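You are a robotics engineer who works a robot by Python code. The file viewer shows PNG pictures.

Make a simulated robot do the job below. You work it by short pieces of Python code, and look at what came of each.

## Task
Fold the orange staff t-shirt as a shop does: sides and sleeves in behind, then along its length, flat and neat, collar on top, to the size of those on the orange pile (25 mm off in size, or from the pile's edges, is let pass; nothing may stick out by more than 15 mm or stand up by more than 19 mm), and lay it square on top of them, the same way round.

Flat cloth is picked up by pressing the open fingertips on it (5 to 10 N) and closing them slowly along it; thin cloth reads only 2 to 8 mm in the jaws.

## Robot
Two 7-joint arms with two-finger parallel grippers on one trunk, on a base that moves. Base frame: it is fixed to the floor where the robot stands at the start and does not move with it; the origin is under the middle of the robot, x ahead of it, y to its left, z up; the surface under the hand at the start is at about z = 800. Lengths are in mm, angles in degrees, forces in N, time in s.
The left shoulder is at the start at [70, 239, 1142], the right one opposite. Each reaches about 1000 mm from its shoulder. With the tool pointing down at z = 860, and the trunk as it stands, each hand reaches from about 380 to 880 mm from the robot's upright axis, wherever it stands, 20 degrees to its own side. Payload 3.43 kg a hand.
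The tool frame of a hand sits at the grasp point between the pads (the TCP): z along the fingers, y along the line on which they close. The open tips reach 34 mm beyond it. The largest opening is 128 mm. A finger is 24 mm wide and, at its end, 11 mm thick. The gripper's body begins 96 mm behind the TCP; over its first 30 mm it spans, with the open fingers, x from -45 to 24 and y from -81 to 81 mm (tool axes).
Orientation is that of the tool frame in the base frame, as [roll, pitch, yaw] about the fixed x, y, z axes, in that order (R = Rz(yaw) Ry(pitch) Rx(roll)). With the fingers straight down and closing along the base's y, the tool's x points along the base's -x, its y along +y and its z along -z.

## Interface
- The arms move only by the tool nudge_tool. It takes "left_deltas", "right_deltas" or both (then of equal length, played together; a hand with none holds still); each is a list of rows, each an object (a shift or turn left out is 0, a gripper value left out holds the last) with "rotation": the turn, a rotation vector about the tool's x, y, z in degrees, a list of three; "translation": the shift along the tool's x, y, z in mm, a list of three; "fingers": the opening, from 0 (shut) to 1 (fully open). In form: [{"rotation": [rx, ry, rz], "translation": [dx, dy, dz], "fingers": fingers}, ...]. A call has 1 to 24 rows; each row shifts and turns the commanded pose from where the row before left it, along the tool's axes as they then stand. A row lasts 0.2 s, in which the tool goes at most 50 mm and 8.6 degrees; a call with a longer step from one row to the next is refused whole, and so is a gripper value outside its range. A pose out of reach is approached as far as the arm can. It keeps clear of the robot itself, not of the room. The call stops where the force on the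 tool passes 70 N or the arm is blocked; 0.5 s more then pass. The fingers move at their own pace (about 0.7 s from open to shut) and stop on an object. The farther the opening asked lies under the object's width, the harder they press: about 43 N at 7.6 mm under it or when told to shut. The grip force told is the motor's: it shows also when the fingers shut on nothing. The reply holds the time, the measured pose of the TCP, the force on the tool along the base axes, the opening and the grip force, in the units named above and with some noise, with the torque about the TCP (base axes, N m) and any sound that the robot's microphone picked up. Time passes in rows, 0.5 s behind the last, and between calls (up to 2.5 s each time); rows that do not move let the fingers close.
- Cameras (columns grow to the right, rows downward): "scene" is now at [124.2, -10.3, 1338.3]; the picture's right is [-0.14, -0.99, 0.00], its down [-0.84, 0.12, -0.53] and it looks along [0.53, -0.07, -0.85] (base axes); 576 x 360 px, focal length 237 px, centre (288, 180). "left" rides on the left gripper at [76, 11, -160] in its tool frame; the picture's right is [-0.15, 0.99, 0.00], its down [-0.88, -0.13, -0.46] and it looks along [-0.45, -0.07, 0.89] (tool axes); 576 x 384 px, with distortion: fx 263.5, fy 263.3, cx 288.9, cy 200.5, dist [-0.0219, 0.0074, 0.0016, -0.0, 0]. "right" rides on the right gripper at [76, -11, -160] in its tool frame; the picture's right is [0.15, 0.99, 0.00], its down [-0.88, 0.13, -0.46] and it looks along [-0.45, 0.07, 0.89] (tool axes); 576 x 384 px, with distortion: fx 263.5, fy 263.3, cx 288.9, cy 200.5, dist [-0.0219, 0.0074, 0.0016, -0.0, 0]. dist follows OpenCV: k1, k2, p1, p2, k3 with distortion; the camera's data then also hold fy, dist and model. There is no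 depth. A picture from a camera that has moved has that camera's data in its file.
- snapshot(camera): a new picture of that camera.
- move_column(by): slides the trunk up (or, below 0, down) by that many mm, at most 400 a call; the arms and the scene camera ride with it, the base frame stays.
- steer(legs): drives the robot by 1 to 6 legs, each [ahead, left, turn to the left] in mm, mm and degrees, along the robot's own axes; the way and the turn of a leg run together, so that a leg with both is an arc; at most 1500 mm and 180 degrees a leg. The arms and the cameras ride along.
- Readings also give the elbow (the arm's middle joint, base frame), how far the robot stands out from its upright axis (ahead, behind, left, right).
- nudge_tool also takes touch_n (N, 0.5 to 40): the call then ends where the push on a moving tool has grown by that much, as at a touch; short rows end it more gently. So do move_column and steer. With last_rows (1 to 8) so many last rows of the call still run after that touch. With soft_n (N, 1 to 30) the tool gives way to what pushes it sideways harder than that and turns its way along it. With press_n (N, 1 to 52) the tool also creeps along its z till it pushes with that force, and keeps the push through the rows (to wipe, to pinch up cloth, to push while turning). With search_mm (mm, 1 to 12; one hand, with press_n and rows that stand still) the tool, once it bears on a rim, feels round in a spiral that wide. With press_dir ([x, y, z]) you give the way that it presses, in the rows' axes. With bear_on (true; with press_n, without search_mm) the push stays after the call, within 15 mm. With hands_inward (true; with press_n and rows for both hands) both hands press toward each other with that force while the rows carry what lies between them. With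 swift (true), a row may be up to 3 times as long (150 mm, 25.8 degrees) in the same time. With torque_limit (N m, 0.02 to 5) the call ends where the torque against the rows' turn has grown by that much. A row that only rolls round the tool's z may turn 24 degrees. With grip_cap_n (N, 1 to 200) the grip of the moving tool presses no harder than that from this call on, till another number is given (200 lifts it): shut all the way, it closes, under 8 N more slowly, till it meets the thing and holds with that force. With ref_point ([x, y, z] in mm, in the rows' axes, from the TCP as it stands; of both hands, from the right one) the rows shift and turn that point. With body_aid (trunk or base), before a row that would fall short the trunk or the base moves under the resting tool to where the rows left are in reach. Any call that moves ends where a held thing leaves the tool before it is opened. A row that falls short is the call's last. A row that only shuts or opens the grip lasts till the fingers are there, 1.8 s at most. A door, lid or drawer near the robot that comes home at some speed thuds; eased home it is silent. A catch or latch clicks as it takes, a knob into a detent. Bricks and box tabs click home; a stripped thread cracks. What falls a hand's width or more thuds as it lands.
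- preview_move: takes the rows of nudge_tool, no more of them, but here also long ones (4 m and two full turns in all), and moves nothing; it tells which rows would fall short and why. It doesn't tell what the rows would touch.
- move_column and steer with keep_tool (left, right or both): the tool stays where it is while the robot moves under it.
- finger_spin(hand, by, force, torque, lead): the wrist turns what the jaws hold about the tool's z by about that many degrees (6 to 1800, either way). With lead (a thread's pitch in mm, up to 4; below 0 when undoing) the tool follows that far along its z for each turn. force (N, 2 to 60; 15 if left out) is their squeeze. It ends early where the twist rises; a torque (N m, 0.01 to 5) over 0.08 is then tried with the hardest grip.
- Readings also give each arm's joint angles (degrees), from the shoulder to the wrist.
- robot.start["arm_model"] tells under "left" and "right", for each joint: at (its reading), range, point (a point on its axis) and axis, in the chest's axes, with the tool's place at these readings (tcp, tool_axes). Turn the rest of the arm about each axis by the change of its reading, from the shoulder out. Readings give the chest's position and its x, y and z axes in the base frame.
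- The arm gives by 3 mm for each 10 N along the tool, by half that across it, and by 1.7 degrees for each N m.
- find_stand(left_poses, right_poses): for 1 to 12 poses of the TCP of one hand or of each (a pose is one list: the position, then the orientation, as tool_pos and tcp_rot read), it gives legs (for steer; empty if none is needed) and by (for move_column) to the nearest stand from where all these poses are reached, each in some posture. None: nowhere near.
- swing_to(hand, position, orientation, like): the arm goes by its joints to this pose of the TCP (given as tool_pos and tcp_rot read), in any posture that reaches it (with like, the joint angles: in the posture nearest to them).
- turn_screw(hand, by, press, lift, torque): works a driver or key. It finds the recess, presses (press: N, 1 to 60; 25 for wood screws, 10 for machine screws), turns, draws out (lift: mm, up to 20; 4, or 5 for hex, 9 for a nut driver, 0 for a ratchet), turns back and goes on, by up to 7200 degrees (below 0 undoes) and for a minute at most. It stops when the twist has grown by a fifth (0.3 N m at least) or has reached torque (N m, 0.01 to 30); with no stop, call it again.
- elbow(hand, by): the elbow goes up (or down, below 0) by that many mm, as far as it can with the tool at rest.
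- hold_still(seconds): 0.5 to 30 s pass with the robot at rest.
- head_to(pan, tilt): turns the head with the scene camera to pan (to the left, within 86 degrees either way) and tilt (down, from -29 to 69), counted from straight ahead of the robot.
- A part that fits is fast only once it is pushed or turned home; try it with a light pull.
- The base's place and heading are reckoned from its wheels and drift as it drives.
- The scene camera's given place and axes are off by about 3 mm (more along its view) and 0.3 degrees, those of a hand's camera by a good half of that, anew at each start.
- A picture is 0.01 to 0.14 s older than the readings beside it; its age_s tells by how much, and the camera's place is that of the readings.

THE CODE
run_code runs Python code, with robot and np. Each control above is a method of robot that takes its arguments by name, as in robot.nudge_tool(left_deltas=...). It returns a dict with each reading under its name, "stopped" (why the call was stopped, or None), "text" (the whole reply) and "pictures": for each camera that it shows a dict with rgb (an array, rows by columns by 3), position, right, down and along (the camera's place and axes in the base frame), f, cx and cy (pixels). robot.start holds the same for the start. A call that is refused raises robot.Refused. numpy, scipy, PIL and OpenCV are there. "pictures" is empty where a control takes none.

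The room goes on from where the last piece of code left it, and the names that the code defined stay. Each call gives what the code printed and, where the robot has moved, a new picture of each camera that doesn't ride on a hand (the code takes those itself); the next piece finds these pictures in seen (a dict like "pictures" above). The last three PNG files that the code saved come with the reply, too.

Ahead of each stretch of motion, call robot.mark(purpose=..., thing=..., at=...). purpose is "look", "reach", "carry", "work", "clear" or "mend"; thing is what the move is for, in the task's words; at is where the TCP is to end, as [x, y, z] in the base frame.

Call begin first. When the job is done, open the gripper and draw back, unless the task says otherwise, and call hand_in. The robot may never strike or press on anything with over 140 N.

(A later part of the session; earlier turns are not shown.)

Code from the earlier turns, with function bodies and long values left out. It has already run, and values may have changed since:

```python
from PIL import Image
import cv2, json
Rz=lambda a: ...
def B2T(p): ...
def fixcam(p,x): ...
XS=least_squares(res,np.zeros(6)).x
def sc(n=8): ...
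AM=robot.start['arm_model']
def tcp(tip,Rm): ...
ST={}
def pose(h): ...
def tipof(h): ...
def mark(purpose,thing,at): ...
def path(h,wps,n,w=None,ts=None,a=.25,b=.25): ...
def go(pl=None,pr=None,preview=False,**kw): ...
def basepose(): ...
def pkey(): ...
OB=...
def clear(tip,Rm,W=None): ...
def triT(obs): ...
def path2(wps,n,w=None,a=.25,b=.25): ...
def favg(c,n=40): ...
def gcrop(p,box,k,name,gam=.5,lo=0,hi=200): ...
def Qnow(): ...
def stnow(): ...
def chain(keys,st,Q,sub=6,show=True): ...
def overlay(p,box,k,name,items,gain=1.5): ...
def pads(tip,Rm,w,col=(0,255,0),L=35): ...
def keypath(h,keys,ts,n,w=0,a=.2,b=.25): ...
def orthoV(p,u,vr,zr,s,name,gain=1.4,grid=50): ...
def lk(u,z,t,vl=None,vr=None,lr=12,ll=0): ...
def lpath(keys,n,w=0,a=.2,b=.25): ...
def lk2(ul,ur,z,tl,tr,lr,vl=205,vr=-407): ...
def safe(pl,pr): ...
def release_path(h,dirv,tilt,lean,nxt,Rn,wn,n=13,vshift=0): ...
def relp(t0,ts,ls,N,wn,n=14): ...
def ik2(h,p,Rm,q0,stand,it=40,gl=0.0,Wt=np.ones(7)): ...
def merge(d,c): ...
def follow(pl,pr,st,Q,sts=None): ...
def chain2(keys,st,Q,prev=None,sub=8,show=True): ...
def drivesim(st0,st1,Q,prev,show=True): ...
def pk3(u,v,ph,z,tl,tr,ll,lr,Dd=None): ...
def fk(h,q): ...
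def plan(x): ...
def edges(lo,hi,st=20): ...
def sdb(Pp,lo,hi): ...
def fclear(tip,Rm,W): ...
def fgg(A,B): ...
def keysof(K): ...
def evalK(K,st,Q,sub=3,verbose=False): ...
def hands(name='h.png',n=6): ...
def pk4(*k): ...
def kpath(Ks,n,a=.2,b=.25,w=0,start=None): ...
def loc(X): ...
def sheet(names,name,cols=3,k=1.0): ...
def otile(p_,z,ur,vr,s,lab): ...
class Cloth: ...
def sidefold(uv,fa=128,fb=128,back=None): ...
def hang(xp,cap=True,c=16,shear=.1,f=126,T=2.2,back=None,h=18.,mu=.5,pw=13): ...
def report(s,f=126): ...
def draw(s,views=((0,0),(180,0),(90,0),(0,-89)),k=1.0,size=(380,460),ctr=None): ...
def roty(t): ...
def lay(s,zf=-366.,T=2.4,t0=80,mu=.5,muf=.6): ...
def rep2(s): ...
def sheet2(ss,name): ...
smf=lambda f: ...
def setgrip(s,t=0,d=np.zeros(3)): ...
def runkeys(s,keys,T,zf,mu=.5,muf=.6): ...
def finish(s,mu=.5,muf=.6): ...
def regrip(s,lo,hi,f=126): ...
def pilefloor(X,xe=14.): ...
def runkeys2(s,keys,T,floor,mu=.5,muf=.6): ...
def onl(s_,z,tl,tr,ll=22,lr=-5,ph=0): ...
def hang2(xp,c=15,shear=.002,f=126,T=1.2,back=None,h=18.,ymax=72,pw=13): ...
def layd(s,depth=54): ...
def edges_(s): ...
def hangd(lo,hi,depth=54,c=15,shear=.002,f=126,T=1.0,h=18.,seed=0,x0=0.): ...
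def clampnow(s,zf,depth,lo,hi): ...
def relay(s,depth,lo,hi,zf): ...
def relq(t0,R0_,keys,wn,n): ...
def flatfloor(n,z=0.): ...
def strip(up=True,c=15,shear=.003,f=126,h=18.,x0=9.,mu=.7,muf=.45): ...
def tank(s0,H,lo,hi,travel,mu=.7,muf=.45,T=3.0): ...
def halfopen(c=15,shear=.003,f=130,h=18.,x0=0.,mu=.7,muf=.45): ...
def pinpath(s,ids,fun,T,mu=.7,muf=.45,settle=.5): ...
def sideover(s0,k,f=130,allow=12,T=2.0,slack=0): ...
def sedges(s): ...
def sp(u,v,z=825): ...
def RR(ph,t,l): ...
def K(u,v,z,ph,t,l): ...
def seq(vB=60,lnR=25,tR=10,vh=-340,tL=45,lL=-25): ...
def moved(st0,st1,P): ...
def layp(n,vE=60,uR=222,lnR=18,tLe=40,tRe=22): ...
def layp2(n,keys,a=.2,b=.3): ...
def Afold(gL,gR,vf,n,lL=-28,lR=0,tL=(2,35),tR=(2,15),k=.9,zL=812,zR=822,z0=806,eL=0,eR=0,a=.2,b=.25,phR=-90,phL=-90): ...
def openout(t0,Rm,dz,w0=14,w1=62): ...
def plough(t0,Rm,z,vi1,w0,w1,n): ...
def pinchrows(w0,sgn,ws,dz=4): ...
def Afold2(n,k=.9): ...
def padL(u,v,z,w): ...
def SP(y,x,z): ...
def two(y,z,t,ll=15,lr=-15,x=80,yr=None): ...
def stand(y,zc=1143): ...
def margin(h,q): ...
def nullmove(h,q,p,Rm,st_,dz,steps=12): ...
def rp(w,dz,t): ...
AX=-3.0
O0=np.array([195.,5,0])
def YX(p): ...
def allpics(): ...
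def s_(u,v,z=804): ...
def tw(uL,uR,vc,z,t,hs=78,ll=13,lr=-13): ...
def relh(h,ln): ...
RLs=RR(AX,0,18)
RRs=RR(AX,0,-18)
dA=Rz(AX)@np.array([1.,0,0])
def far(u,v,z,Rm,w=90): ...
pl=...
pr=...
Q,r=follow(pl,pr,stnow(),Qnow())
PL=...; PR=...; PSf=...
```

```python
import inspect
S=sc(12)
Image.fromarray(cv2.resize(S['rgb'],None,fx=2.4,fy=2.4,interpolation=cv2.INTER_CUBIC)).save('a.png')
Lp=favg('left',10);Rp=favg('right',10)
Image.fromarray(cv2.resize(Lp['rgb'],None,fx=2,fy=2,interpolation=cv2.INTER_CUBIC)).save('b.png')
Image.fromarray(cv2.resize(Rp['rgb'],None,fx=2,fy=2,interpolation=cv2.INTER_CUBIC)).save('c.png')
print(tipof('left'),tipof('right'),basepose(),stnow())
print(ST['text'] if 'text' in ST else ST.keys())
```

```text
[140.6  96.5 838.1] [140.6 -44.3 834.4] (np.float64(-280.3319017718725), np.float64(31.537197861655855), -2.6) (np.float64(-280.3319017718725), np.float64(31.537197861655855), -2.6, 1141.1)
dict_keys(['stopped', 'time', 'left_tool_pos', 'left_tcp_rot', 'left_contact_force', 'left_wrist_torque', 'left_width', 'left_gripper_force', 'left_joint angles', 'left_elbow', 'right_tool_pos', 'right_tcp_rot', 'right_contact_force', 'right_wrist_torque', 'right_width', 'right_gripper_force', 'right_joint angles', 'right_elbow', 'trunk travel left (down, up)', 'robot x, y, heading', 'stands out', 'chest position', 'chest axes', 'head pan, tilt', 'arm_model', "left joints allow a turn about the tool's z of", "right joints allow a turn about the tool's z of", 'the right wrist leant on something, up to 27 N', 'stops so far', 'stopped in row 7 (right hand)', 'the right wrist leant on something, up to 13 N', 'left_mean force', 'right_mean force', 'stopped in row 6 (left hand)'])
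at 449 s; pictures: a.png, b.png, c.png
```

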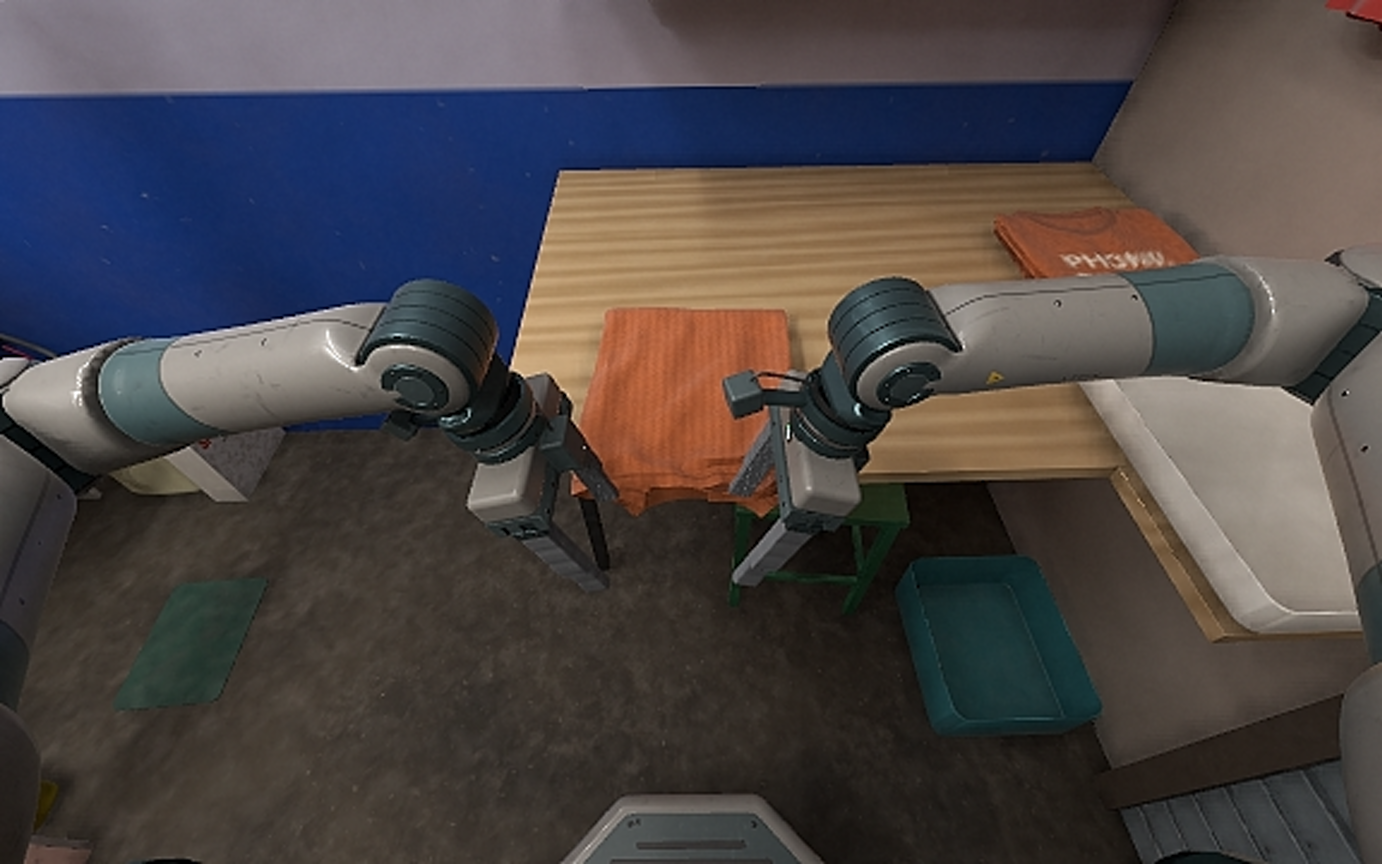

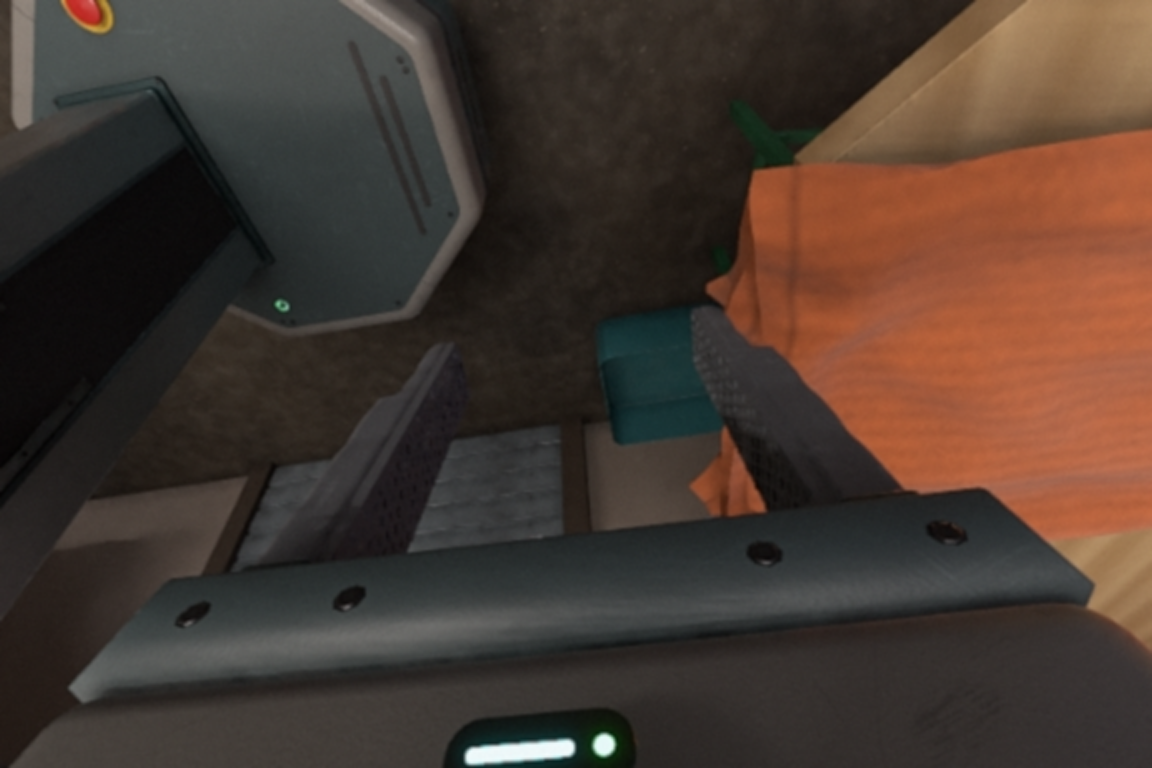

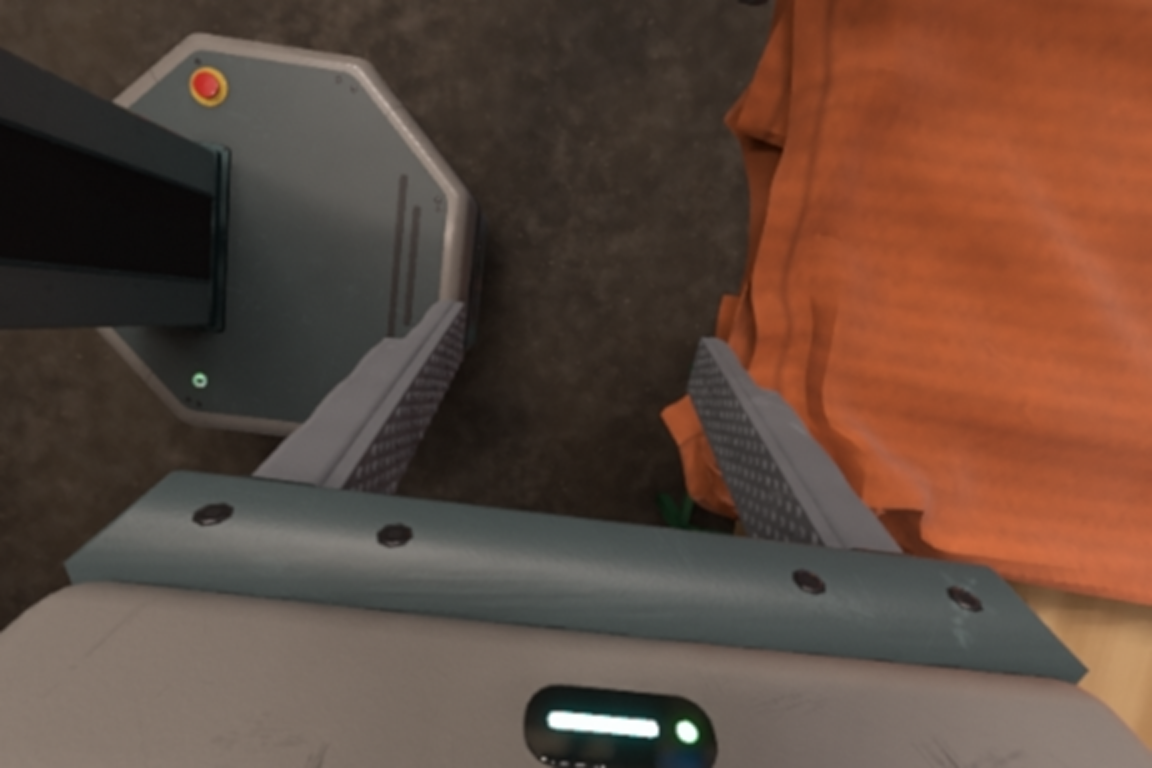

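```python
import time
t0=time.time()
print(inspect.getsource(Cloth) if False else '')
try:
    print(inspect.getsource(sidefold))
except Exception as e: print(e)
HS={}
for nm,xp,ym in(('84/65',84,65),('100/60',100,60),('105/42',105,42)):
    s=hang2(xp,ymax=ym);HS[nm]=s;print(nm,s.pin.sum(),sorted(set(np.round(s.uv[s.pin,1]).astype(int))),time.time()-t0)
Image.fromarray(np.vstack([draw(s,k=.9,size=(340,380)) for s in HS.values()])).save('a.png')
```

```text
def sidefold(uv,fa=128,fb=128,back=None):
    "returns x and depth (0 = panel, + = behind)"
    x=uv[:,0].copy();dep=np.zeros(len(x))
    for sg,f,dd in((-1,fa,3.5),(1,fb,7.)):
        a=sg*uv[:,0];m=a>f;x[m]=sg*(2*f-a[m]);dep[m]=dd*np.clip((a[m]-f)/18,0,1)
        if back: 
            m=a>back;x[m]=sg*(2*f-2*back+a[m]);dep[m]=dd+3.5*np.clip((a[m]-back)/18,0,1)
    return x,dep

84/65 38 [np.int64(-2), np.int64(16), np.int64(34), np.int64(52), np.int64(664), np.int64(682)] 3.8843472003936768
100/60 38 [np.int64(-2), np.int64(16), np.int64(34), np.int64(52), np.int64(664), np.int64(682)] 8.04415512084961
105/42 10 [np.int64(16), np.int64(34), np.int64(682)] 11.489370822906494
at 449 s; pictures: a.png
```

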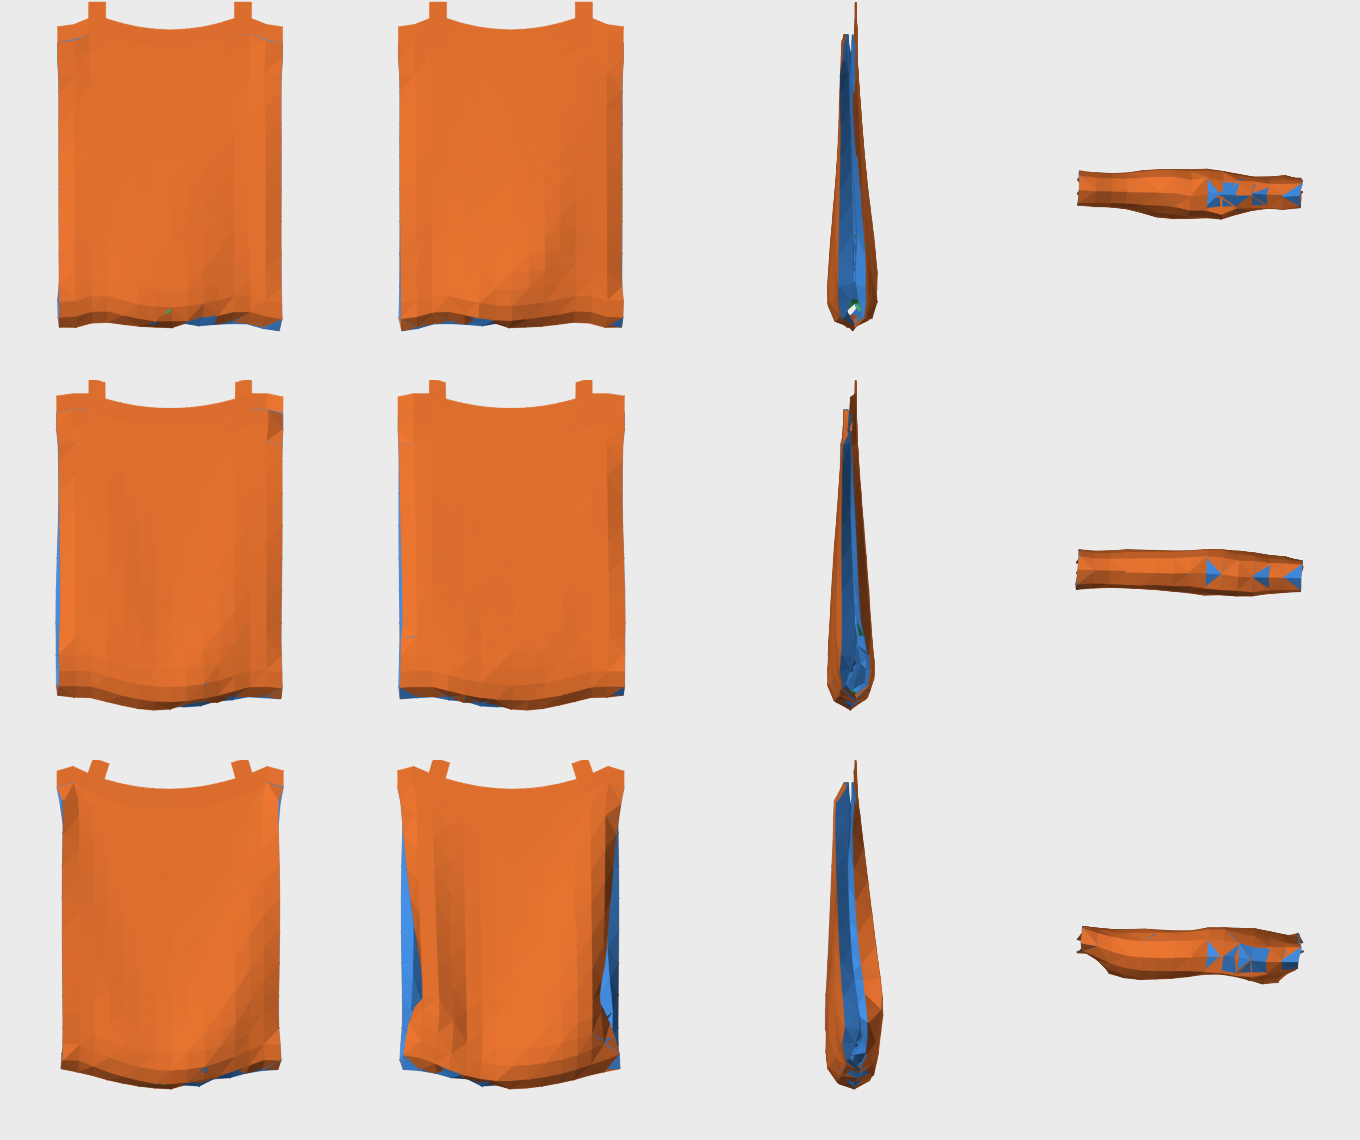

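```python
print(OB);print(O0,AX,dA);print(np.round(Qnow()))
```

```text
{'shelf': ([692, -880, 1247], [1020, 212, 1271]), 'bin': ([712, -720, 1270], [1000, -290, 1390]), 'red': ([385, -815, 1135], [670, -772, 1282]), 'yellow': ([60, -815, 1025], [328, -770, 1282]), 'rail': ([30, -870, 1255], [700, -785, 1290]), 'wall': ([-1000, -1000, 0], [1020, -858, 2500]), 'tray': ([25, -850, 800], [403, -512, 850])}
[195.   5.   0.] -3.0 [ 1.  -0.1  0. ]
[[  69.   42.  -74.  136.   80.  -85.    1.]
 [  83.   38.  -91.  134. -100.   72.    7.]]
at 449 s; pictures: none, as the robot has not moved
```

```python
print([np.round(AM[h]['range']).tolist() for h in('left','right')])
def dd(t,ph=AX): return Rz(ph)@np.array([np.cos(np.radians(t)),0,np.sin(np.radians(t))])
def low(u,v,z,t,l,w,ph=AX): return (np.array([u,v,z],float)+w/2*dd(t,ph),RR(ph,t,l),w)
st0=stnow();Q0=Qnow();P0=((tipof('left'),pose('left')[1]),(tipof('right'),pose('right')[1]))
def simcol(st1,Q,prev,st0_):
    return (moved(st0_,st1,prev[0]),moved(st0_,st1,prev[1]))
for ll,lr in((28,18),(18,10)):
  for st1 in [(-280,31.5,-2.6,1141),(-280,31.5,-2.6,1000),(-280,31.5,-2.6,900),(-380,20,-8,1141),(-380,20,-8,1020),(-400,0,-15,1141),(-400,0,-15,1020)]:
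    for t in(60,70):
        # keep tool while the robot moves, then tilt
        Q=drivesim(st0,st1,Q0,P0,show=False)
        keys=[('a',low(150,100,730,t,ll,120),low(140,-100,730,t,lr,120)),('b',low(231,92,803,t,ll,10),low(231,-100,803,t,lr,10))]
        Q,pv,out=chain2(keys,st1,Q,P0,sub=8,show=False)
        print((ll,lr),st1,t,'err',[o['err'] for o in out],'mL',int(margin('left',Q[0]).min()),'mR',int(margin('right',Q[1]).min()),out[1]['L'],out[1]['R'],out[1]['gg'],out[1]['ad'])
```

```text
[[[-66.0, 170.0], [-23.0, 147.0], [-147.0, 147.0], [2.0, 144.0], [-164.0, 164.0], [-115.0, 115.0], [-172.0, 172.0]], [[-66.0, 170.0], [-23.0, 147.0], [-147.0, 147.0], [2.0, 144.0], [-164.0, 164.0], [-115.0, 115.0], [-172.0, 172.0]]]
(28, 18) (-280, 31.5, -2.6, 1141) 60 err [99, 18] mL 1 mR 3 [46, 50, -88, 143, -12, -63, -2] [100, -11, -144, 133, -131, 106, 77] 58 235
(28, 18) (-280, 31.5, -2.6, 1141) 70 err [133, 77] mL 3 mR 0 [43, 50, -93, 140, -30, -62, 2] [95, -15, -147, 131, -133, 115, 85] 58 222
(28, 18) (-280, 31.5, -2.6, 1000) 60 err [267, 254] mL 0 mR 1 [65, 51, -82, 144, 13, -77, -2] [116, -2, -127, 142, -120, 106, 66] 58 252
(28, 18) (-280, 31.5, -2.6, 1000) 70 err [317, 259] mL 0 mR 1 [64, 52, -91, 144, -7, -76, -1] [119, -15, -138, 143, -121, 106, 84] 58 253
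(28, 18) (-280, 31.5, -2.6, 900) 60 err [318, 301] mL 0 mR 0 [79, 50, -70, 144, 37, -82, -1] [123, 8, -111, 143, -111, 109, 52] 58 254
(28, 18) (-280, 31.5, -2.6, 900) 70 err [407, 392] mL 0 mR 0 [77, 52, -79, 144, 18, -82, -1] [129, -3, -123, 144, -115, 108, 68] 58 255
(28, 18) (-380, 20, -8, 1141) 60 err [2, 0] mL 11 mR 8 [43, 56, -74, 132, -2, -51, -6] [88, 4, -124, 116, -150, 106, 38] 58 235
(28, 18) (-380, 20, -8, 1141) 70 err [4, 0] mL 13 mR 4 [37, 56, -75, 131, -21, -49, -1] [96, -10, -142, 115, -145, 104, 62] 58 235
(28, 18) (-380, 20, -8, 1020) 60 err [70, 54] mL 2 mR 9 [57, 58, -71, 142, 18, -61, -10] [103, 5, -118, 123, -137, 106, 37] 58 235
(28, 18) (-380, 20, -8, 1020) 70 err [114, 72] mL 1 mR 11 [53, 59, -74, 142, -1, -59, -7] [110, -5, -133, 124, -137, 104, 56] 58 235
(28, 18) (-400, 0, -15, 1141) 60 err [0, 0] mL 10 mR 11 [38, 67, -71, 133, -6, -47, 2] [85, -4, -119, 106, -153, 102, 29] 58 235
(28, 18) (-400, 0, -15, 1141) 70 err [7, 0] mL 12 mR 7 [32, 66, -72, 132, -27, -47, 9] [87, -9, -129, 105, -156, 105, 42] 58 235
(28, 18) (-400, 0, -15, 1020) 60 err [89, 70] mL 1 mR 14 [53, 72, -68, 143, 16, -55, -6] [101, -3, -115, 113, -138, 101, 30] 58 235
(28, 18) (-400, 0, -15, 1020) 70 err [133, 86] mL 0 mR 11 [48, 71, -71, 143, -5, -54, 0] [103, -8, -123, 114, -144, 104, 42] 58 235
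(18, 10) (-280, 31.5, -2.6, 1141) 60 err [107, 39] mL 0 mR 0 [53, 42, -98, 144, -13, -85, 3] [99, -6, -146, 138, -144, 107, 76] 60 228
(18, 10) (-280, 31.5, -2.6, 1141) 70 err [142, 138] mL 2 mR 0 [51, 41, -105, 142, -30, -85, 5] [94, -11, -147, 135, -145, 115, 83] 60 199
(18, 10) (-280, 31.5, -2.6, 1000) 60 err [257, 247] mL 0 mR 0 [77, 40, -94, 144, 13, -97, 9] [118, 1, -130, 144, -130, 103, 66] 60 195
(18, 10) (-280, 31.5, -2.6, 1000) 70 err [291, 237] mL 0 mR 0 [79, 38, -110, 144, -8, -101, 12] [122, -16, -144, 144, -131, 103, 89] 60 188
(18, 10) (-280, 31.5, -2.6, 900) 60 err [290, 276] mL 0 mR 0 [91, 40, -81, 144, 38, -98, 11] [122, 14, -111, 144, -119, 107, 49] 60 183
(18, 10) (-280, 31.5, -2.6, 900) 70 err [323, 323] mL 0 mR 0 [96, 39, -99, 144, 18, -102, 17] [131, 1, -126, 144, -125, 104, 69] 60 163
(18, 10) (-380, 20, -8, 1141) 60 err [0, 0] mL 8 mR 3 [49, 51, -82, 135, -4, -70, -2] [85, 11, -121, 120, -161, 102, 32] 60 228
(18, 10) (-380, 20, -8, 1141) 70 err [9, 0] mL 10 mR 5 [44, 50, -85, 133, -22, -69, 1] [95, -3, -141, 119, -158, 104, 58] 60 228
(18, 10) (-380, 20, -8, 1020) 60 err [97, 86] mL 0 mR 11 [65, 52, -79, 144, 14, -80, -4] [98, 13, -113, 128, -147, 104, 30] 60 229
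(18, 10) (-380, 20, -8, 1020) 70 err [137, 101] mL 0 mR 13 [61, 52, -85, 144, -4, -79, -2] [109, 0, -133, 129, -148, 102, 53] 60 228
(18, 10) (-400, 0, -15, 1141) 60 err [0, 0] mL 7 mR 3 [44, 62, -77, 137, -6, -66, 2] [84, 2, -117, 111, -161, 97, 26] 60 228
(18, 10) (-400, 0, -15, 1141) 70 err [30, 0] mL 9 mR 1 [38, 61, -80, 135, -24, -67, 6] [90, -6, -132, 110, -162, 99, 44] 60 228
(18, 10) (-400, 0, -15, 1020) 60 err [128, 116] mL 0 mR 18 [60, 64, -74, 144, 14, -75, -3] [99, 3, -113, 118, -146, 96, 26] 60 230
(18, 10) (-400, 0, -15, 1020) 70 err [171, 130] mL 0 mR 7 [55, 64, -79, 144, -5, -75, 0] [98, 0, -118, 119, -156, 103, 33] 60 231
at 449 s; pictures: none, as the robot has not moved
```

```python
for ll,lr in((28,18),):
  for st1 in [(-280,31.5,-2.6,1260),(-280,31.5,-2.6,1360),(-380,30,-2.6,1141),(-380,30,-2.6,1240),(-380,20,-10,1240),(-420,20,-10,1141),(-420,40,-12,1141),(-420,80,-15,1141),(-380,80,-15,1141),(-380,120,-20,1141),(-420,120,-20,1141)]:
    for t in(60,70):
        Q=drivesim(st0,st1,Q0,P0,show=False)
        keys=[('a',low(160,110,730,t,ll,120),low(150,-90,730,t,lr,120)),('b',low(231,92,803,t,ll,10),low(231,-100,803,t,lr,10))]
        Q,pv,out=chain2(keys,st1,Q,P0,sub=8,show=False)
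        print(st1,t,'err',[o['err'] for o in out],'mL',int(margin('left',Q[0]).min()),'mR',int(margin('right',Q[1]).min()),out[0]['L'],out[0]['R'],out[1]['L'],out[1]['R'])
```

```text
(-280, 31.5, -2.6, 1260) 60 err [27, 19] mL 17 mR 0 [23, 50, -84, 127, -35, -49, 4] [74, -9, -147, 119, -145, 115, 74] [30, 48, -83, 127, -26, -50, 1] [81, -5, -146, 119, -146, 111, 69]
(-280, 31.5, -2.6, 1260) 70 err [147, 138] mL 21 mR 0 [19, 49, -85, 124, -55, -49, 12] [72, -17, -147, 117, -141, 115, 86] [25, 47, -84, 123, -45, -49, 8] [76, -8, -147, 115, -149, 115, 74]
(-280, 31.5, -2.6, 1360) 60 err [6, 0] mL 33 mR 1 [11, 44, -75, 110, -48, -36, 11] [59, -1, -144, 103, -164, 115, 59] [18, 42, -76, 111, -38, -38, 6] [65, 2, -142, 104, -163, 110, 56]
(-280, 31.5, -2.6, 1360) 70 err [76, 68] mL 38 mR 0 [7, 42, -75, 106, -71, -38, 24] [56, -5, -147, 99, -164, 115, 67] [13, 41, -74, 106, -61, -37, 18] [62, -3, -147, 99, -164, 115, 64]
(-380, 30, -2.6, 1141) 60 err [2, 0] mL 15 mR 7 [39, 51, -76, 133, -5, -51, -9] [85, 6, -129, 124, -149, 115, 50] [46, 48, -75, 129, 2, -51, -12] [90, 9, -128, 120, -148, 107, 44]
(-380, 30, -2.6, 1141) 70 err [6, 0] mL 16 mR 1 [33, 51, -76, 132, -25, -49, -4] [91, -9, -146, 123, -141, 115, 74] [40, 48, -76, 128, -16, -48, -7] [97, -6, -146, 119, -143, 106, 67]
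(-380, 30, -2.6, 1240) 60 err [0, 0] mL 26 mR 1 [28, 48, -73, 120, -18, -40, -6] [71, 8, -129, 113, -164, 113, 43] [35, 45, -74, 118, -10, -41, -9] [76, 10, -127, 110, -162, 107, 39]
(-380, 30, -2.6, 1240) 70 err [10, 0] mL 29 mR 1 [21, 47, -71, 118, -39, -38, 2] [76, -5, -146, 110, -154, 115, 66] [29, 44, -72, 115, -30, -38, -1] [82, -3, -146, 107, -155, 107, 62]
(-380, 20, -10, 1240) 60 err [0, 0] mL 22 mR 2 [22, 56, -71, 124, -26, -42, 4] [71, 1, -128, 107, -164, 109, 39] [30, 54, -72, 122, -17, -43, 0] [76, 2, -126, 104, -162, 103, 35]
(-380, 20, -10, 1240) 70 err [1, 0] mL 25 mR 1 [16, 54, -70, 121, -47, -43, 13] [72, -6, -139, 106, -164, 115, 52] [24, 52, -71, 119, -37, -41, 8] [77, -5, -137, 102, -163, 107, 49]
(-420, 20, -10, 1141) 60 err [0, 0] mL 16 mR 8 [35, 60, -70, 131, -7, -47, -4] [81, 3, -120, 113, -157, 110, 33] [42, 57, -71, 128, 2, -47, -8] [85, 5, -118, 108, -155, 102, 28]
(-420, 20, -10, 1141) 70 err [5, 0] mL 17 mR 3 [28, 59, -70, 131, -27, -47, 2] [81, -2, -129, 113, -162, 115, 43] [36, 56, -70, 126, -18, -45, -2] [86, 0, -127, 107, -160, 106, 39]
(-420, 40, -12, 1141) 60 err [0, 0] mL 15 mR 6 [36, 59, -72, 132, -9, -50, -2] [80, 4, -120, 114, -159, 108, 30] [43, 57, -72, 129, 0, -50, -5] [84, 6, -117, 108, -157, 101, 26]
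(-420, 40, -12, 1141) 70 err [0, 0] mL 16 mR 1 [30, 59, -73, 132, -28, -51, 4] [81, 0, -129, 114, -164, 114, 41] [38, 56, -73, 127, -19, -49, 0] [85, 1, -127, 108, -163, 105, 37]
(-420, 80, -15, 1141) 60 err [0, 0] mL 14 mR 3 [38, 57, -76, 133, -11, -57, 1] [79, 8, -118, 115, -164, 105, 26] [45, 55, -75, 130, -3, -56, -2] [83, 9, -116, 109, -161, 98, 21]
(-420, 80, -15, 1141) 70 err [0, 0] mL 15 mR 1 [34, 56, -79, 133, -29, -58, 5] [85, 0, -133, 115, -164, 110, 44] [41, 54, -77, 128, -21, -55, 3] [89, 1, -131, 108, -163, 100, 40]
(-380, 80, -15, 1141) 60 err [0, 0] mL 8 mR 2 [38, 57, -81, 138, -16, -62, 4] [78, 7, -120, 121, -164, 111, 29] [44, 55, -79, 135, -7, -61, 1] [82, 9, -117, 115, -161, 104, 25]
(-380, 80, -15, 1141) 70 err [12, 0] mL 10 mR 3 [34, 56, -84, 137, -34, -64, 7] [85, -2, -136, 121, -162, 115, 50] [41, 55, -82, 133, -25, -61, 5] [90, 0, -134, 115, -161, 106, 46]
(-380, 120, -20, 1141) 60 err [0, 0] mL 7 mR 3 [40, 56, -85, 140, -19, -70, 8] [82, 7, -124, 120, -164, 105, 30] [46, 55, -82, 137, -10, -68, 6] [86, 8, -121, 114, -161, 97, 26]
(-380, 120, -20, 1141) 70 err [28, 0] mL 9 mR 1 [37, 54, -90, 138, -36, -73, 9] [88, -3, -139, 120, -164, 110, 51] [44, 54, -87, 135, -27, -69, 8] [92, -2, -137, 114, -163, 100, 47]
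(-420, 120, -20, 1141) 60 err [0, 0] mL 12 mR 3 [40, 57, -80, 135, -14, -64, 6] [82, 7, -122, 114, -164, 99, 26] [47, 55, -78, 131, -6, -62, 3] [85, 7, -119, 107, -161, 92, 22]
(-420, 120, -20, 1141) 70 err [1, 0] mL 14 mR 1 [37, 55, -84, 134, -31, -66, 9] [89, -3, -138, 114, -164, 103, 48] [43, 54, -82, 130, -23, -63, 7] [92, -2, -136, 107, -162, 94, 44]
at 449 s; pictures: none, as the robot has not moved
```

```python
def pair(u,v,z,t,yaw=0,ll=28,lr=18,xl=88,xr=-92):
    c=np.array([u,v,z],float);Rr_=Rz(yaw)
    return (c+Rr_@[0,xl,0],RR(yaw,t,ll)),(c+Rr_@[0,xr,0],RR(yaw,t,lr))
def whole(stG,stF,ll,lr,tc,tl,tr,carry=(440,-520,1150),show=True,eup=0):
    Q=drivesim(st0,stG,Q0,P0,show=False)
    pr_=lambda *a,**k:pair(*a,ll=ll,lr=lr,**k)
    cL,cR=pr_(*carry,tc);cL0,cR0=moved(stF,stG,cL),moved(stF,stG,cR)
    keys=[('pre',low(160,110,735,62,ll,120),low(150,-80,735,62,lr,120)),('grip',*pr_(232,0,806,62,yaw=-3)),('lift',*pr_(290,-20,1130,tc,yaw=-3)),('carry',cL0,cR0)]
    Q,pv,o1=chain2(keys,stG,Q,P0,sub=8,show=show)
    if eup: Q=(Q[0],nullmove('right',Q[1],tcp(*cR0),cR0[1],stG,eup))
    keys=[('over',*pr_(437,-670,1125,tc)),('mid',*pr_(590,-670,1010,(tc+tl)/2)),('down',*pr_(712,-672,858,tl)),('out',*pr_(800,-672,880,tr))]
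    Q,pv,o2=chain2(keys,stF,Q,(cL,cR),sub=8,show=show)
    return o1+o2
o=whole((-400,0,-15,1141),(50,-140,-22,1141),28,18,40,30,40)
print()
o=whole((-400,0,-15,1141),(50,-140,-22,1141),28,18,20,30,40)
```

```text
pre err=0 L=[29, 70, -71, 137, -20, -48, 8] eL=[-77, 566, 990] cL={} R=[82, -7, -123, 110, -155, 111, 36] eR=[28, -277, 1066] cR={} gg=59 ad=234
grip err=0 L=[37, 66, -71, 133, -10, -47, 2] eL=[-47, 547, 986] cL={} R=[85, -5, -121, 106, -154, 104, 32] eR=[30, -292, 1090] cR={} gg=49 ad=224
lift err=0 L=[91, 59, -62, 119, 79, -75, -28] eL=[57, 491, 1162] cL={} R=[113, 2, -90, 89, -110, 99, -12] eR=[-7, -331, 1310] cR={} gg=49 ad=224
carry err=0 L=[110, 1, -71, 125, 72, -107, 42] eL=[108, 87, 1302] cL={} R=[118, 60, -81, 137, -99, 96, -31] eR=[-284, -647, 1261] cR={} gg=48 ad=223
over err=0 L=[109, -13, -79, 101, 62, -98, 33] eL=[514, -209, 1279] cL={} R=[112, 76, -83, 125, -104, 84, -57] eR=[-13, -812, 1197] cR={'fore-yellow': -48, 'elbow-yellow': -65, 'upper-yellow': -62, 'fore-rail': -43, 'elbow-rail': -60, 'upper-rail': -57, 'fore-wall': -1, 'elbow-wall': -18, 'upper-wall': -15, 'grip-red': 0, 'grip-yellow': 5, 'wrist-yellow': 22, 'grip-rail': 20, 'wrist-rail': 37} gg=49 ad=224
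mid err=0 L=[96, -1, -87, 94, 54, -82, 21] eL=[582, -143, 1188] cL={} R=[100, 58, -91, 107, -116, 74, -54] eR=[130, -802, 1186] cR={'grip-red': 3, 'wrist-red': 24, 'grip-yellow': 5, 'wrist-yellow': 22, 'fore-yellow': -48, 'elbow-yellow': -65, 'upper-yellow': -62, 'grip-rail': 20, 'wrist-rail': 37, 'fore-rail': -21, 'elbow-rail': -7, 'upper-rail': -4, 'fore-wall': -3, 'elbow-wall': -20, 'upper-wall': -17, 'fore-red': 17} gg=49 ad=224
down err=0 L=[83, 2, -92, 75, 51, -62, 8] eL=[593, -120, 1091] cL={} R=[87, 40, -96, 79, -120, 62, -58] eR=[256, -750, 1125] cR={'grip-red': 7, 'wrist-red': 24, 'fore-red': -2, 'fore-yellow': -48, 'elbow-yellow': -65, 'upper-yellow': -62, 'fore-rail': 23, 'elbow-rail': 10, 'upper-rail': 13, 'fore-wall': 11, 'elbow-wall': -5, 'upper-wall': -2} gg=49 ad=224
out err=0 L=[85, 1, -94, 65, 46, -55, 1] eL=[592, -125, 1100] cL={} R=[86, 32, -93, 66, -123, 52, -59] eR=[301, -716, 1114] cR={'fore-red': 8, 'fore-yellow': -24, 'elbow-yellow': -41, 'upper-yellow': -38, 'elbow-red': 38, 'upper-red': 41} gg=49 ad=224

pre err=0 L=[29, 70, -71, 137, -20, -48, 8] eL=[-77, 566, 990] cL={} R=[82, -7, -123, 110, -155, 111, 36] eR=[28, -277, 1066] cR={} gg=59 ad=234
grip err=0 L=[37, 66, -71, 133, -10, -47, 2] eL=[-47, 547, 986] cL={} R=[85, -5, -121, 106, -154, 104, 32] eR=[30, -292, 1090] cR={} gg=49 ad=224
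lift err=0 L=[95, 53, -63, 103, 97, -86, -31] eL=[82, 456, 1183] cL={} R=[113, -4, -88, 67, -96, 104, -31] eR=[0, -288, 1308] cR={} gg=49 ad=224
carry err=0 L=[112, 9, -71, 118, 86, -91, 39] eL=[118, 145, 1312] cL={} R=[116, 51, -79, 122, -86, 109, -40] eR=[-224, -618, 1279] cR={} gg=48 ad=223
over err=0 L=[110, -8, -77, 94, 79, -86, 32] eL=[535, -174, 1292] cL={} R=[112, 64, -81, 112, -96, 103, -65] eR=[69, -807, 1226] cR={'fore-yellow': -48, 'elbow-yellow': -65, 'upper-yellow': -62, 'fore-rail': -48, 'elbow-rail': -65, 'upper-rail': -62, 'fore-wall': 3, 'elbow-wall': -13, 'upper-wall': -10, 'grip-red': 1, 'grip-yellow': 5, 'grip-rail': 20, 'wrist-red': 28, 'wrist-yellow': 37, 'wrist-rail': 38} gg=49 ad=224
mid err=0 L=[99, 0, -88, 90, 66, -75, 20] eL=[585, -131, 1209] cL={} R=[98, 53, -86, 99, -110, 85, -62] eR=[168, -791, 1185] cR={'grip-red': 3, 'wrist-red': 24, 'grip-yellow': 6, 'fore-yellow': -48, 'elbow-yellow': -65, 'upper-yellow': -62, 'grip-rail': 20, 'wrist-rail': 37, 'fore-rail': -38, 'elbow-rail': -32, 'upper-rail': -29, 'fore-wall': 3, 'elbow-wall': -13, 'upper-wall': -10, 'fore-red': 7} gg=49 ad=224
down err=0 L=[86, 2, -97, 75, 54, -59, 11] eL=[594, -122, 1111] cL={} R=[84, 40, -90, 79, -122, 65, -60] eR=[254, -750, 1108] cR={'grip-red': 7, 'wrist-red': 23, 'fore-red': -2, 'fore-yellow': -48, 'elbow-yellow': -65, 'upper-yellow': -62, 'fore-rail': 23, 'elbow-rail': 13, 'upper-rail': 16, 'fore-wall': 22, 'elbow-wall': 5, 'upper-wall': 8} gg=49 ad=224
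out err=0 L=[87, 1, -99, 65, 49, -52, 4] eL=[592, -128, 1117] cL={} R=[83, 32, -88, 66, -126, 55, -61] eR=[299, -716, 1100] cR={'fore-red': 14, 'fore-yellow': -24, 'elbow-yellow': -41, 'upper-yellow': -38, 'elbow-red': 43} gg=49 ad=224
at 449 s; pictures: none, as the robot has not moved
```

```python
def fin(stF,ll,lr,tc,tl,tr,eup,carry=(440,-520,1150),stG=(-400,0,-15,1141),show=False):
    stG=(*stG[:3],stG[3]);Q=drivesim(st0,stG,Q0,P0,show=False)
    pr_=lambda *a,**k:pair(*a,ll=ll,lr=lr,**k)
    cL,cR=pr_(*carry,tc);stF0=(*stF[:3],stG[3]);cL0,cR0=moved(stF0,stG,cL),moved(stF0,stG,cR)
    keys=[('pre',low(160,110,735,62,ll,120),low(150,-80,735,62,lr,120)),('grip',*pr_(232,0,806,62,yaw=-3)),('lift',*pr_(290,-20,1130,tc,yaw=-3)),('carry',cL0,cR0)]
    Q,pv,o1=chain2(keys,stG,Q,P0,sub=5,show=False)
    if stF[3]!=stG[3]: Q=drivesim(stF0,stF,Q,(cL,cR),show=False)
    if eup: Q=(Q[0],nullmove('right',Q[1],tcp(*cR),cR[1],stF,eup))
    keys=[('c',cL,cR),('over',*pr_(437,-670,1125,tc)),('mid',*pr_(590,-670,1010,(tc+tl)/2)),('down',*pr_(712,-672,858,tl)),('out',*pr_(800,-672,880,tr))]
    Q,pv,o2=chain2(keys,stF,Q,(cL,cR),sub=5,show=show)
    return o1,o2
def brief(o):
    c={}
    for x in o:
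        for k,v in x['cR'].items():
            if not k.startswith(('grip','wrist')): c[k]=min(v,c.get(k,99))
    return 'err',[x['err'] for x in o],'eR',[x['eR'] for x in o[:2]],o[3]['eR'],'min',sorted(c.items(),key=lambda kv:kv[1])[:2],'mR',min(int(margin('right',np.array(x['R'])).min()) for x in o),'mL',min(int(margin('left',np.array(x['L'])).min()) for x in o)
for stF in [(50,-140,-22,1141),(60,-60,-22,1141),(70,-60,-15,1141),(70,-110,-12,1141),(60,-100,-22,1250)]:
    for eup in(120,200,-250):
        o1,o2=fin(stF,28,18,35,30,40,eup);print(stF,eup,*brief(o2))
```

```text
(50, -140, -22, 1141) 120 err [0, 0, 0, 0, 0] eR [[30, -740, 1388], [-28, -786, 1293]] [283, -720, 1230] min [('elbow-yellow', -46), ('upper-yellow', -43)] mR 11 mL 11
(50, -140, -22, 1141) 200 err [0, 0, 0, 0, 0] eR [[15, -712, 1424], [-36, -769, 1330]] [292, -706, 1250] min [('elbow-yellow', -20), ('upper-yellow', -17)] mR 0 mL 11
(50, -140, -22, 1141) -250 err [0, 0, 0, 0, 0] eR [[160, -792, 1195], [41, -817, 1153]] [253, -738, 1041] min [('elbow-yellow', -65), ('upper-yellow', -62)] mR 0 mL 11
(60, -60, -22, 1141) 120 err [0, 0, 0, 0, 0] eR [[-10, -679, 1354], [-42, -708, 1278]] [279, -651, 1225] min [('elbow-yellow', 10), ('upper-yellow', 13)] mR 4 mL 1
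(60, -60, -22, 1141) 200 err [0, 0, 0, 0, 0] eR [[-14, -670, 1367], [-44, -704, 1288]] [282, -648, 1230] min [('elbow-yellow', 19), ('upper-yellow', 22)] mR 0 mL 1
(60, -60, -22, 1141) -250 err [0, 0, 0, 0, 0] eR [[123, -728, 1147], [30, -737, 1127]] [252, -658, 1020] min [('elbow-yellow', -31), ('upper-yellow', -28)] mR 0 mL 1
(70, -60, -15, 1141) 120 err [0, 88, 58, 0, 80] eR [[19, -711, 1283], [-5, -729, 1177]] [284, -672, 1237] min [('elbow-yellow', -17), ('upper-yellow', -14)] mR 0 mL 0
(70, -60, -15, 1141) 200 err [0, 88, 58, 0, 80] eR [[19, -711, 1283], [-5, -729, 1177]] [284, -672, 1237] min [('elbow-yellow', -17), ('upper-yellow', -14)] mR 0 mL 0
(70, -60, -15, 1141) -250 err [0, 88, 58, 0, 80] eR [[128, -735, 1149], [10, -733, 1153]] [251, -682, 1022] min [('elbow-yellow', -33), ('upper-yellow', -30)] mR 0 mL 0
(70, -110, -12, 1141) 120 err [0, 33, 1, 0, 0] eR [[54, -758, 1294], [24, -783, 1154]] [290, -724, 1242] min [('elbow-yellow', -65), ('upper-yellow', -62)] mR 0 mL 0
(70, -110, -12, 1141) 200 err [0, 33, 1, 0, 0] eR [[54, -758, 1294], [24, -783, 1154]] [290, -724, 1242] min [('elbow-yellow', -65), ('upper-yellow', -62)] mR 0 mL 0
(70, -110, -12, 1141) -250 err [0, 33, 1, 0, 0] eR [[155, -781, 1182], [19, -782, 1162]] [253, -747, 1061] min [('elbow-yellow', -65), ('upper-yellow', -62)] mR 0 mL 0
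(60, -100, -22, 1250) 120 err [0, 0, 0, 0, 0] eR [[36, -737, 1431], [-38, -761, 1342]] [306, -681, 1273] min [('elbow-yellow', 5), ('upper-yellow', 8)] mR 4 mL 6
(60, -100, -22, 1250) 200 err [0, 0, 0, 0, 0] eR [[34, -718, 1468], [-38, -758, 1353]] [309, -677, 1278] min [('elbow-yellow', 12), ('fore-yellow', 15)] mR 0 mL 6
(60, -100, -22, 1250) -250 err [0, 0, 0, 0, 0] eR [[132, -759, 1172], [0, -771, 1187]] [247, -666, 1054] min [('elbow-yellow', -63), ('upper-yellow', -60)] mR 0 mL 6
at 449 s; pictures: none, as the robot has not moved
```

```python
import itertools
def arm(h,keys,st,q,prev,sub=4):
    em=0;c={};mm=999;E=[]
    for P_ in keys:
        for x in path2([prev,P_],sub,a=0,b=0):
            q,e,W=ik2(h,tcp(*x[:2]),x[1],q,st);em=max(em,e);mm=min(mm,margin(h,q).min())
            if h=='right':
                for k,v in clear(*x[:2],W).items():
                    if not k.startswith(('grip','wrist')): c[k]=min(v,c.get(k,99))
        prev=P_;E.append(np.round(W[3]).astype(int).tolist())
    return q,round(em),int(mm),(min(c.values()) if c else 45),E
stG=(-400,0,-15,1141);QG=drivesim(st0,stG,Q0,P0,show=False)
def ev(h,stF,l,tc,tl=30,tr=40,carry=(440,-500,1150),eup=0):
    i=0 if h=='left' else 1;pr_=lambda *a,**k:pair(*a,ll=l,lr=l,xl=82,**k)[i]
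    c=pr_(*carry,tc);stF0=(*stF[:3],stG[3]);c0=moved(stF0,stG,c)
    q,e1,m1,_,_=arm(h,[low(160,110 if i==0 else -80,735,62,l,120)[:2],pr_(232,0,806,62,yaw=-3),pr_(290,-20,1130,tc,yaw=-3),c0],stG,QG[i],P0[i],3)
    for f in(.33,.66,1): q,e,W=ik2(h,tcp(*c),c[1],q,(*stF[:3],stG[3]+(stF[3]-stG[3])*f))
    if eup: q=nullmove(h,q,tcp(*c),c[1],stF,eup)
    q,e2,m2,cl,E=arm(h,[pr_(437,-670,1125,tc),pr_(590,-670,1010,(tc+tl)/2),pr_(712,-672,858,tl),pr_(795,-672,880,tr)],stF,q,c,3)
    return e1,m1,e2,m2,cl,E[0]
t0=time.time();res=[]
for stF in itertools.product((60,),(-130,-80,-30),(-40,-33,-26),(1141,1270)):
    r=ev('right',stF,18,30);r2=ev('right',stF,18,30,eup=80);l1=ev('left',stF,28,30);l2=ev('left',stF,38,30)
    print(stF,'R',r,r2[2:5],'L28',l1[:4],'L38',l2[:4])
print(time.time()-t0)
```

```text
(60, -130, -40, 1141) R (0, 5, 0, 22, -57, [3, -774, 1239]) (0, 24, -40) L28 (0, 2, 0, 9) L38 (0, 3, 0, 10)
(60, -130, -40, 1270) R (0, 5, 1, 7, -64, [-11, -785, 1313]) (1, 7, -20) L28 (0, 2, 0, 9) L38 (0, 3, 0, 3)
(60, -130, -33, 1141) R (0, 5, 0, 19, -65, [11, -788, 1230]) (0, 22, -58) L28 (0, 2, 0, 12) L38 (0, 5, 0, 14)
(60, -130, -33, 1270) R (0, 5, 0, 13, -65, [-6, -796, 1307]) (0, 13, -39) L28 (0, 2, 0, 14) L38 (0, 5, 0, 7)
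(60, -130, -26, 1141) R (0, 5, 0, 16, -65, [21, -798, 1216]) (0, 17, -65) L28 (0, 2, 0, 13) L38 (0, 5, 0, 19)
(60, -130, -26, 1270) R (0, 5, 0, 8, -65, [-2, -803, 1300]) (0, 8, -42) L28 (0, 2, 0, 13) L38 (0, 5, 0, 12)
(60, -80, -40, 1141) R (0, 5, 2, 10, -12, [-7, -726, 1234]) (2, 10, 5) L28 (0, 2, 0, 10) L38 (0, 5, 0, 18)
(60, -80, -40, 1270) R (0, 5, 79, 2, -16, [-22, -736, 1308]) (865, 0, 14) L28 (0, 2, 0, 12) L38 (0, 5, 0, 11)
(60, -80, -33, 1141) R (0, 5, 0, 22, -28, [0, -740, 1225]) (0, 27, -11) L28 (0, 2, 0, 13) L38 (0, 5, 0, 21)
(60, -80, -33, 1270) R (0, 5, 0, 18, -33, [-20, -747, 1304]) (0, 18, 2) L28 (0, 2, 0, 15) L38 (0, 5, 0, 16)
(60, -80, -26, 1141) R (0, 5, 0, 18, -40, [7, -749, 1211]) (0, 22, -24) L28 (0, 2, 0, 8) L38 (0, 5, 0, 14)
(60, -80, -26, 1270) R (0, 5, 0, 13, -45, [-17, -753, 1297]) (0, 13, -5) L28 (0, 2, 0, 8) L38 (0, 5, 0, 13)
(60, -30, -40, 1141) R (0, 5, 1255, 0, -6, [-9, -677, 1231]) (920, 0, 13) L28 (0, 2, 0, 11) L38 (0, 5, 0, 22)
(60, -30, -40, 1270) R (0, 5, 1362, 0, 30, [-27, -686, 1305]) (1004, 0, -43) L28 (0, 2, 0, 15) L38 (0, 5, 0, 20)
(60, -30, -33, 1141) R (0, 5, 0, 17, 18, [-5, -691, 1221]) (0, 17, 36) L28 (0, 2, 0, 9) L38 (0, 5, 0, 15)
(60, -30, -33, 1270) R (0, 5, 1429, 0, 15, [-26, -697, 1302]) (905, 0, -7) L28 (0, 2, 0, 10) L38 (0, 5, 0, 15)
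(60, -30, -26, 1141) R (0, 5, 0, 21, 7, [1, -700, 1208]) (0, 25, 24) L28 (0, 2, 0, 2) L38 (0, 5, 0, 8)
(60, -30, -26, 1270) R (0, 5, 0, 19, 3, [-25, -702, 1296]) (0, 19, 40) L28 (0, 2, 64, 0) L38 (0, 5, 0, 8)
4.898978233337402
at 449 s; pictures: none, as the robot has not moved
```

```python
LL,LR=34,18
def upp(u,v,z,t,l,w,ph=AX): return (np.array([u,v,z],float)-w/2*dd(t,ph),RR(ph,t,l),w)
for st1 in [(-400,0,-15,1141),(-430,0,-15,1141),(-440,-10,-13,1141),(-450,0,-18,1141),(-460,-30,-15,1141)]:
  for t in (62,68):
    Q=drivesim(st0,st1,Q0,P0,show=False)
    keys=[('pre',low(165,128,738,t,LL,124),low(160,-80,738,t,LR,124)),('in',low(232,88,725,t,LL,124),low(232,-98,725,t,LR,124)),('grip',low(226,88,802,t,LL,10),low(226,-98,802,t,LR,10)),('pull',low(200,88,802,t,LL,10),low(200,-98,802,t,LR,10))]
    Q,pv,out=chain2(keys,st1,Q,P0,sub=6,show=False)
    print(st1,t,[o['err'] for o in out],'mL',[int(margin('left',np.array(o['L'])).min()) for o in out],'mR',[int(margin('right',np.array(o['R'])).min()) for o in out],out[0]['L'],out[0]['R'],min(o['gg'] for o in out))
for stF in [(40,-25,-30,1141),(20,-25,-30,1141),(40,-10,-28,1141),(0,-40,-30,1141),(40,-25,-30,1090)]:
    for tl,tr in((30,45),(40,50)):
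        print(stF,tl,tr,'R',ev('right',stF,LR,30,tl,tr),'L',ev('left',stF,LL,30,tl,tr)[:4])
```

```text
(-400, 0, -15, 1141) 62 [0, 0, 0, 0] mL [11, 21, 13, 10] mR [6, 8, 10, 8] [23, 75, -65, 133, -23, -34, 13] [83, -7, -122, 109, -154, 109, 35] 67
(-400, 0, -15, 1141) 68 [0, 0, 0, 0] mL [11, 21, 14, 11] mR [1, 3, 4, 4] [19, 74, -64, 133, -38, -36, 19] [81, -8, -125, 110, -160, 114, 38] 66
(-430, 0, -15, 1141) 62 [0, 0, 0, 0] mL [15, 25, 18, 14] mR [9, 8, 10, 10] [23, 73, -61, 129, -17, -30, 8] [83, -7, -121, 105, -155, 105, 32] 67
(-430, 0, -15, 1141) 68 [0, 0, 0, 0] mL [15, 25, 18, 15] mR [3, 2, 4, 3] [19, 72, -59, 129, -32, -32, 16] [81, -8, -123, 105, -161, 110, 35] 66
(-440, -10, -13, 1141) 62 [0, 0, 0, 0] mL [18, 28, 20, 16] mR [10, 9, 10, 10] [24, 71, -58, 126, -10, -27, 1] [83, -6, -121, 104, -154, 105, 32] 67
(-440, -10, -13, 1141) 68 [0, 0, 0, 0] mL [18, 28, 21, 17] mR [4, 3, 4, 4] [18, 70, -55, 126, -26, -27, 9] [81, -7, -123, 104, -160, 109, 35] 66
(-450, 0, -18, 1141) 62 [0, 0, 0, 0] mL [16, 27, 19, 15] mR [9, 8, 10, 9] [23, 76, -61, 128, -22, -29, 15] [83, -10, -121, 100, -155, 100, 29] 67
(-450, 0, -18, 1141) 68 [0, 0, 0, 0] mL [16, 26, 20, 16] mR [3, 2, 3, 3] [19, 75, -60, 128, -37, -32, 23] [81, -10, -123, 100, -161, 105, 32] 66
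(-460, -30, -15, 1141) 62 [0, 0, 0, 0] mL [20, 31, 23, 19] mR [12, 11, 12, 12] [20, 74, -55, 124, -14, -22, 7] [84, -11, -121, 97, -152, 100, 31] 67
(-460, -30, -15, 1141) 68 [0, 0, 0, 0] mL [20, 30, 23, 19] mR [6, 5, 6, 6] [14, 73, -51, 124, -32, -24, 18] [82, -12, -124, 97, -158, 105, 34] 66
(40, -25, -30, 1141) 30 45 R (0, 5, 0, 24, 21, [-4, -689, 1220]) L (0, 4, 0, 11)
(40, -25, -30, 1141) 40 50 R (0, 5, 0, 24, 20, [-4, -689, 1220]) L (0, 4, 0, 11)
(20, -25, -30, 1141) 30 45 R (0, 5, 109, 2, 24, [-6, -687, 1224]) L (0, 4, 0, 12)
(20, -25, -30, 1141) 40 50 R (0, 5, 0, 16, 25, [-6, -687, 1224]) L (0, 4, 0, 12)
(40, -10, -28, 1141) 30 45 R (0, 5, 0, 24, 32, [-3, -677, 1216]) L (0, 4, 0, 7)
(40, -10, -28, 1141) 40 50 R (0, 5, 0, 24, 31, [-3, -677, 1216]) L (0, 4, 0, 7)
(0, -40, -30, 1141) 30 45 R (0, 5, 1392, 0, 14, [-7, -700, 1228]) L (0, 4, 0, 15)
(0, -40, -30, 1141) 40 50 R (0, 5, 77, 3, 15, [-7, -700, 1228]) L (0, 4, 0, 15)
(40, -25, -30, 1090) 30 45 R (0, 5, 0, 20, 24, [9, -684, 1191]) L (0, 4, 0, 10)
(40, -25, -30, 1090) 40 50 R (0, 5, 0, 20, 23, [9, -684, 1191]) L (0, 4, 0, 10)
at 449 s; pictures: none, as the robot has not moved
```

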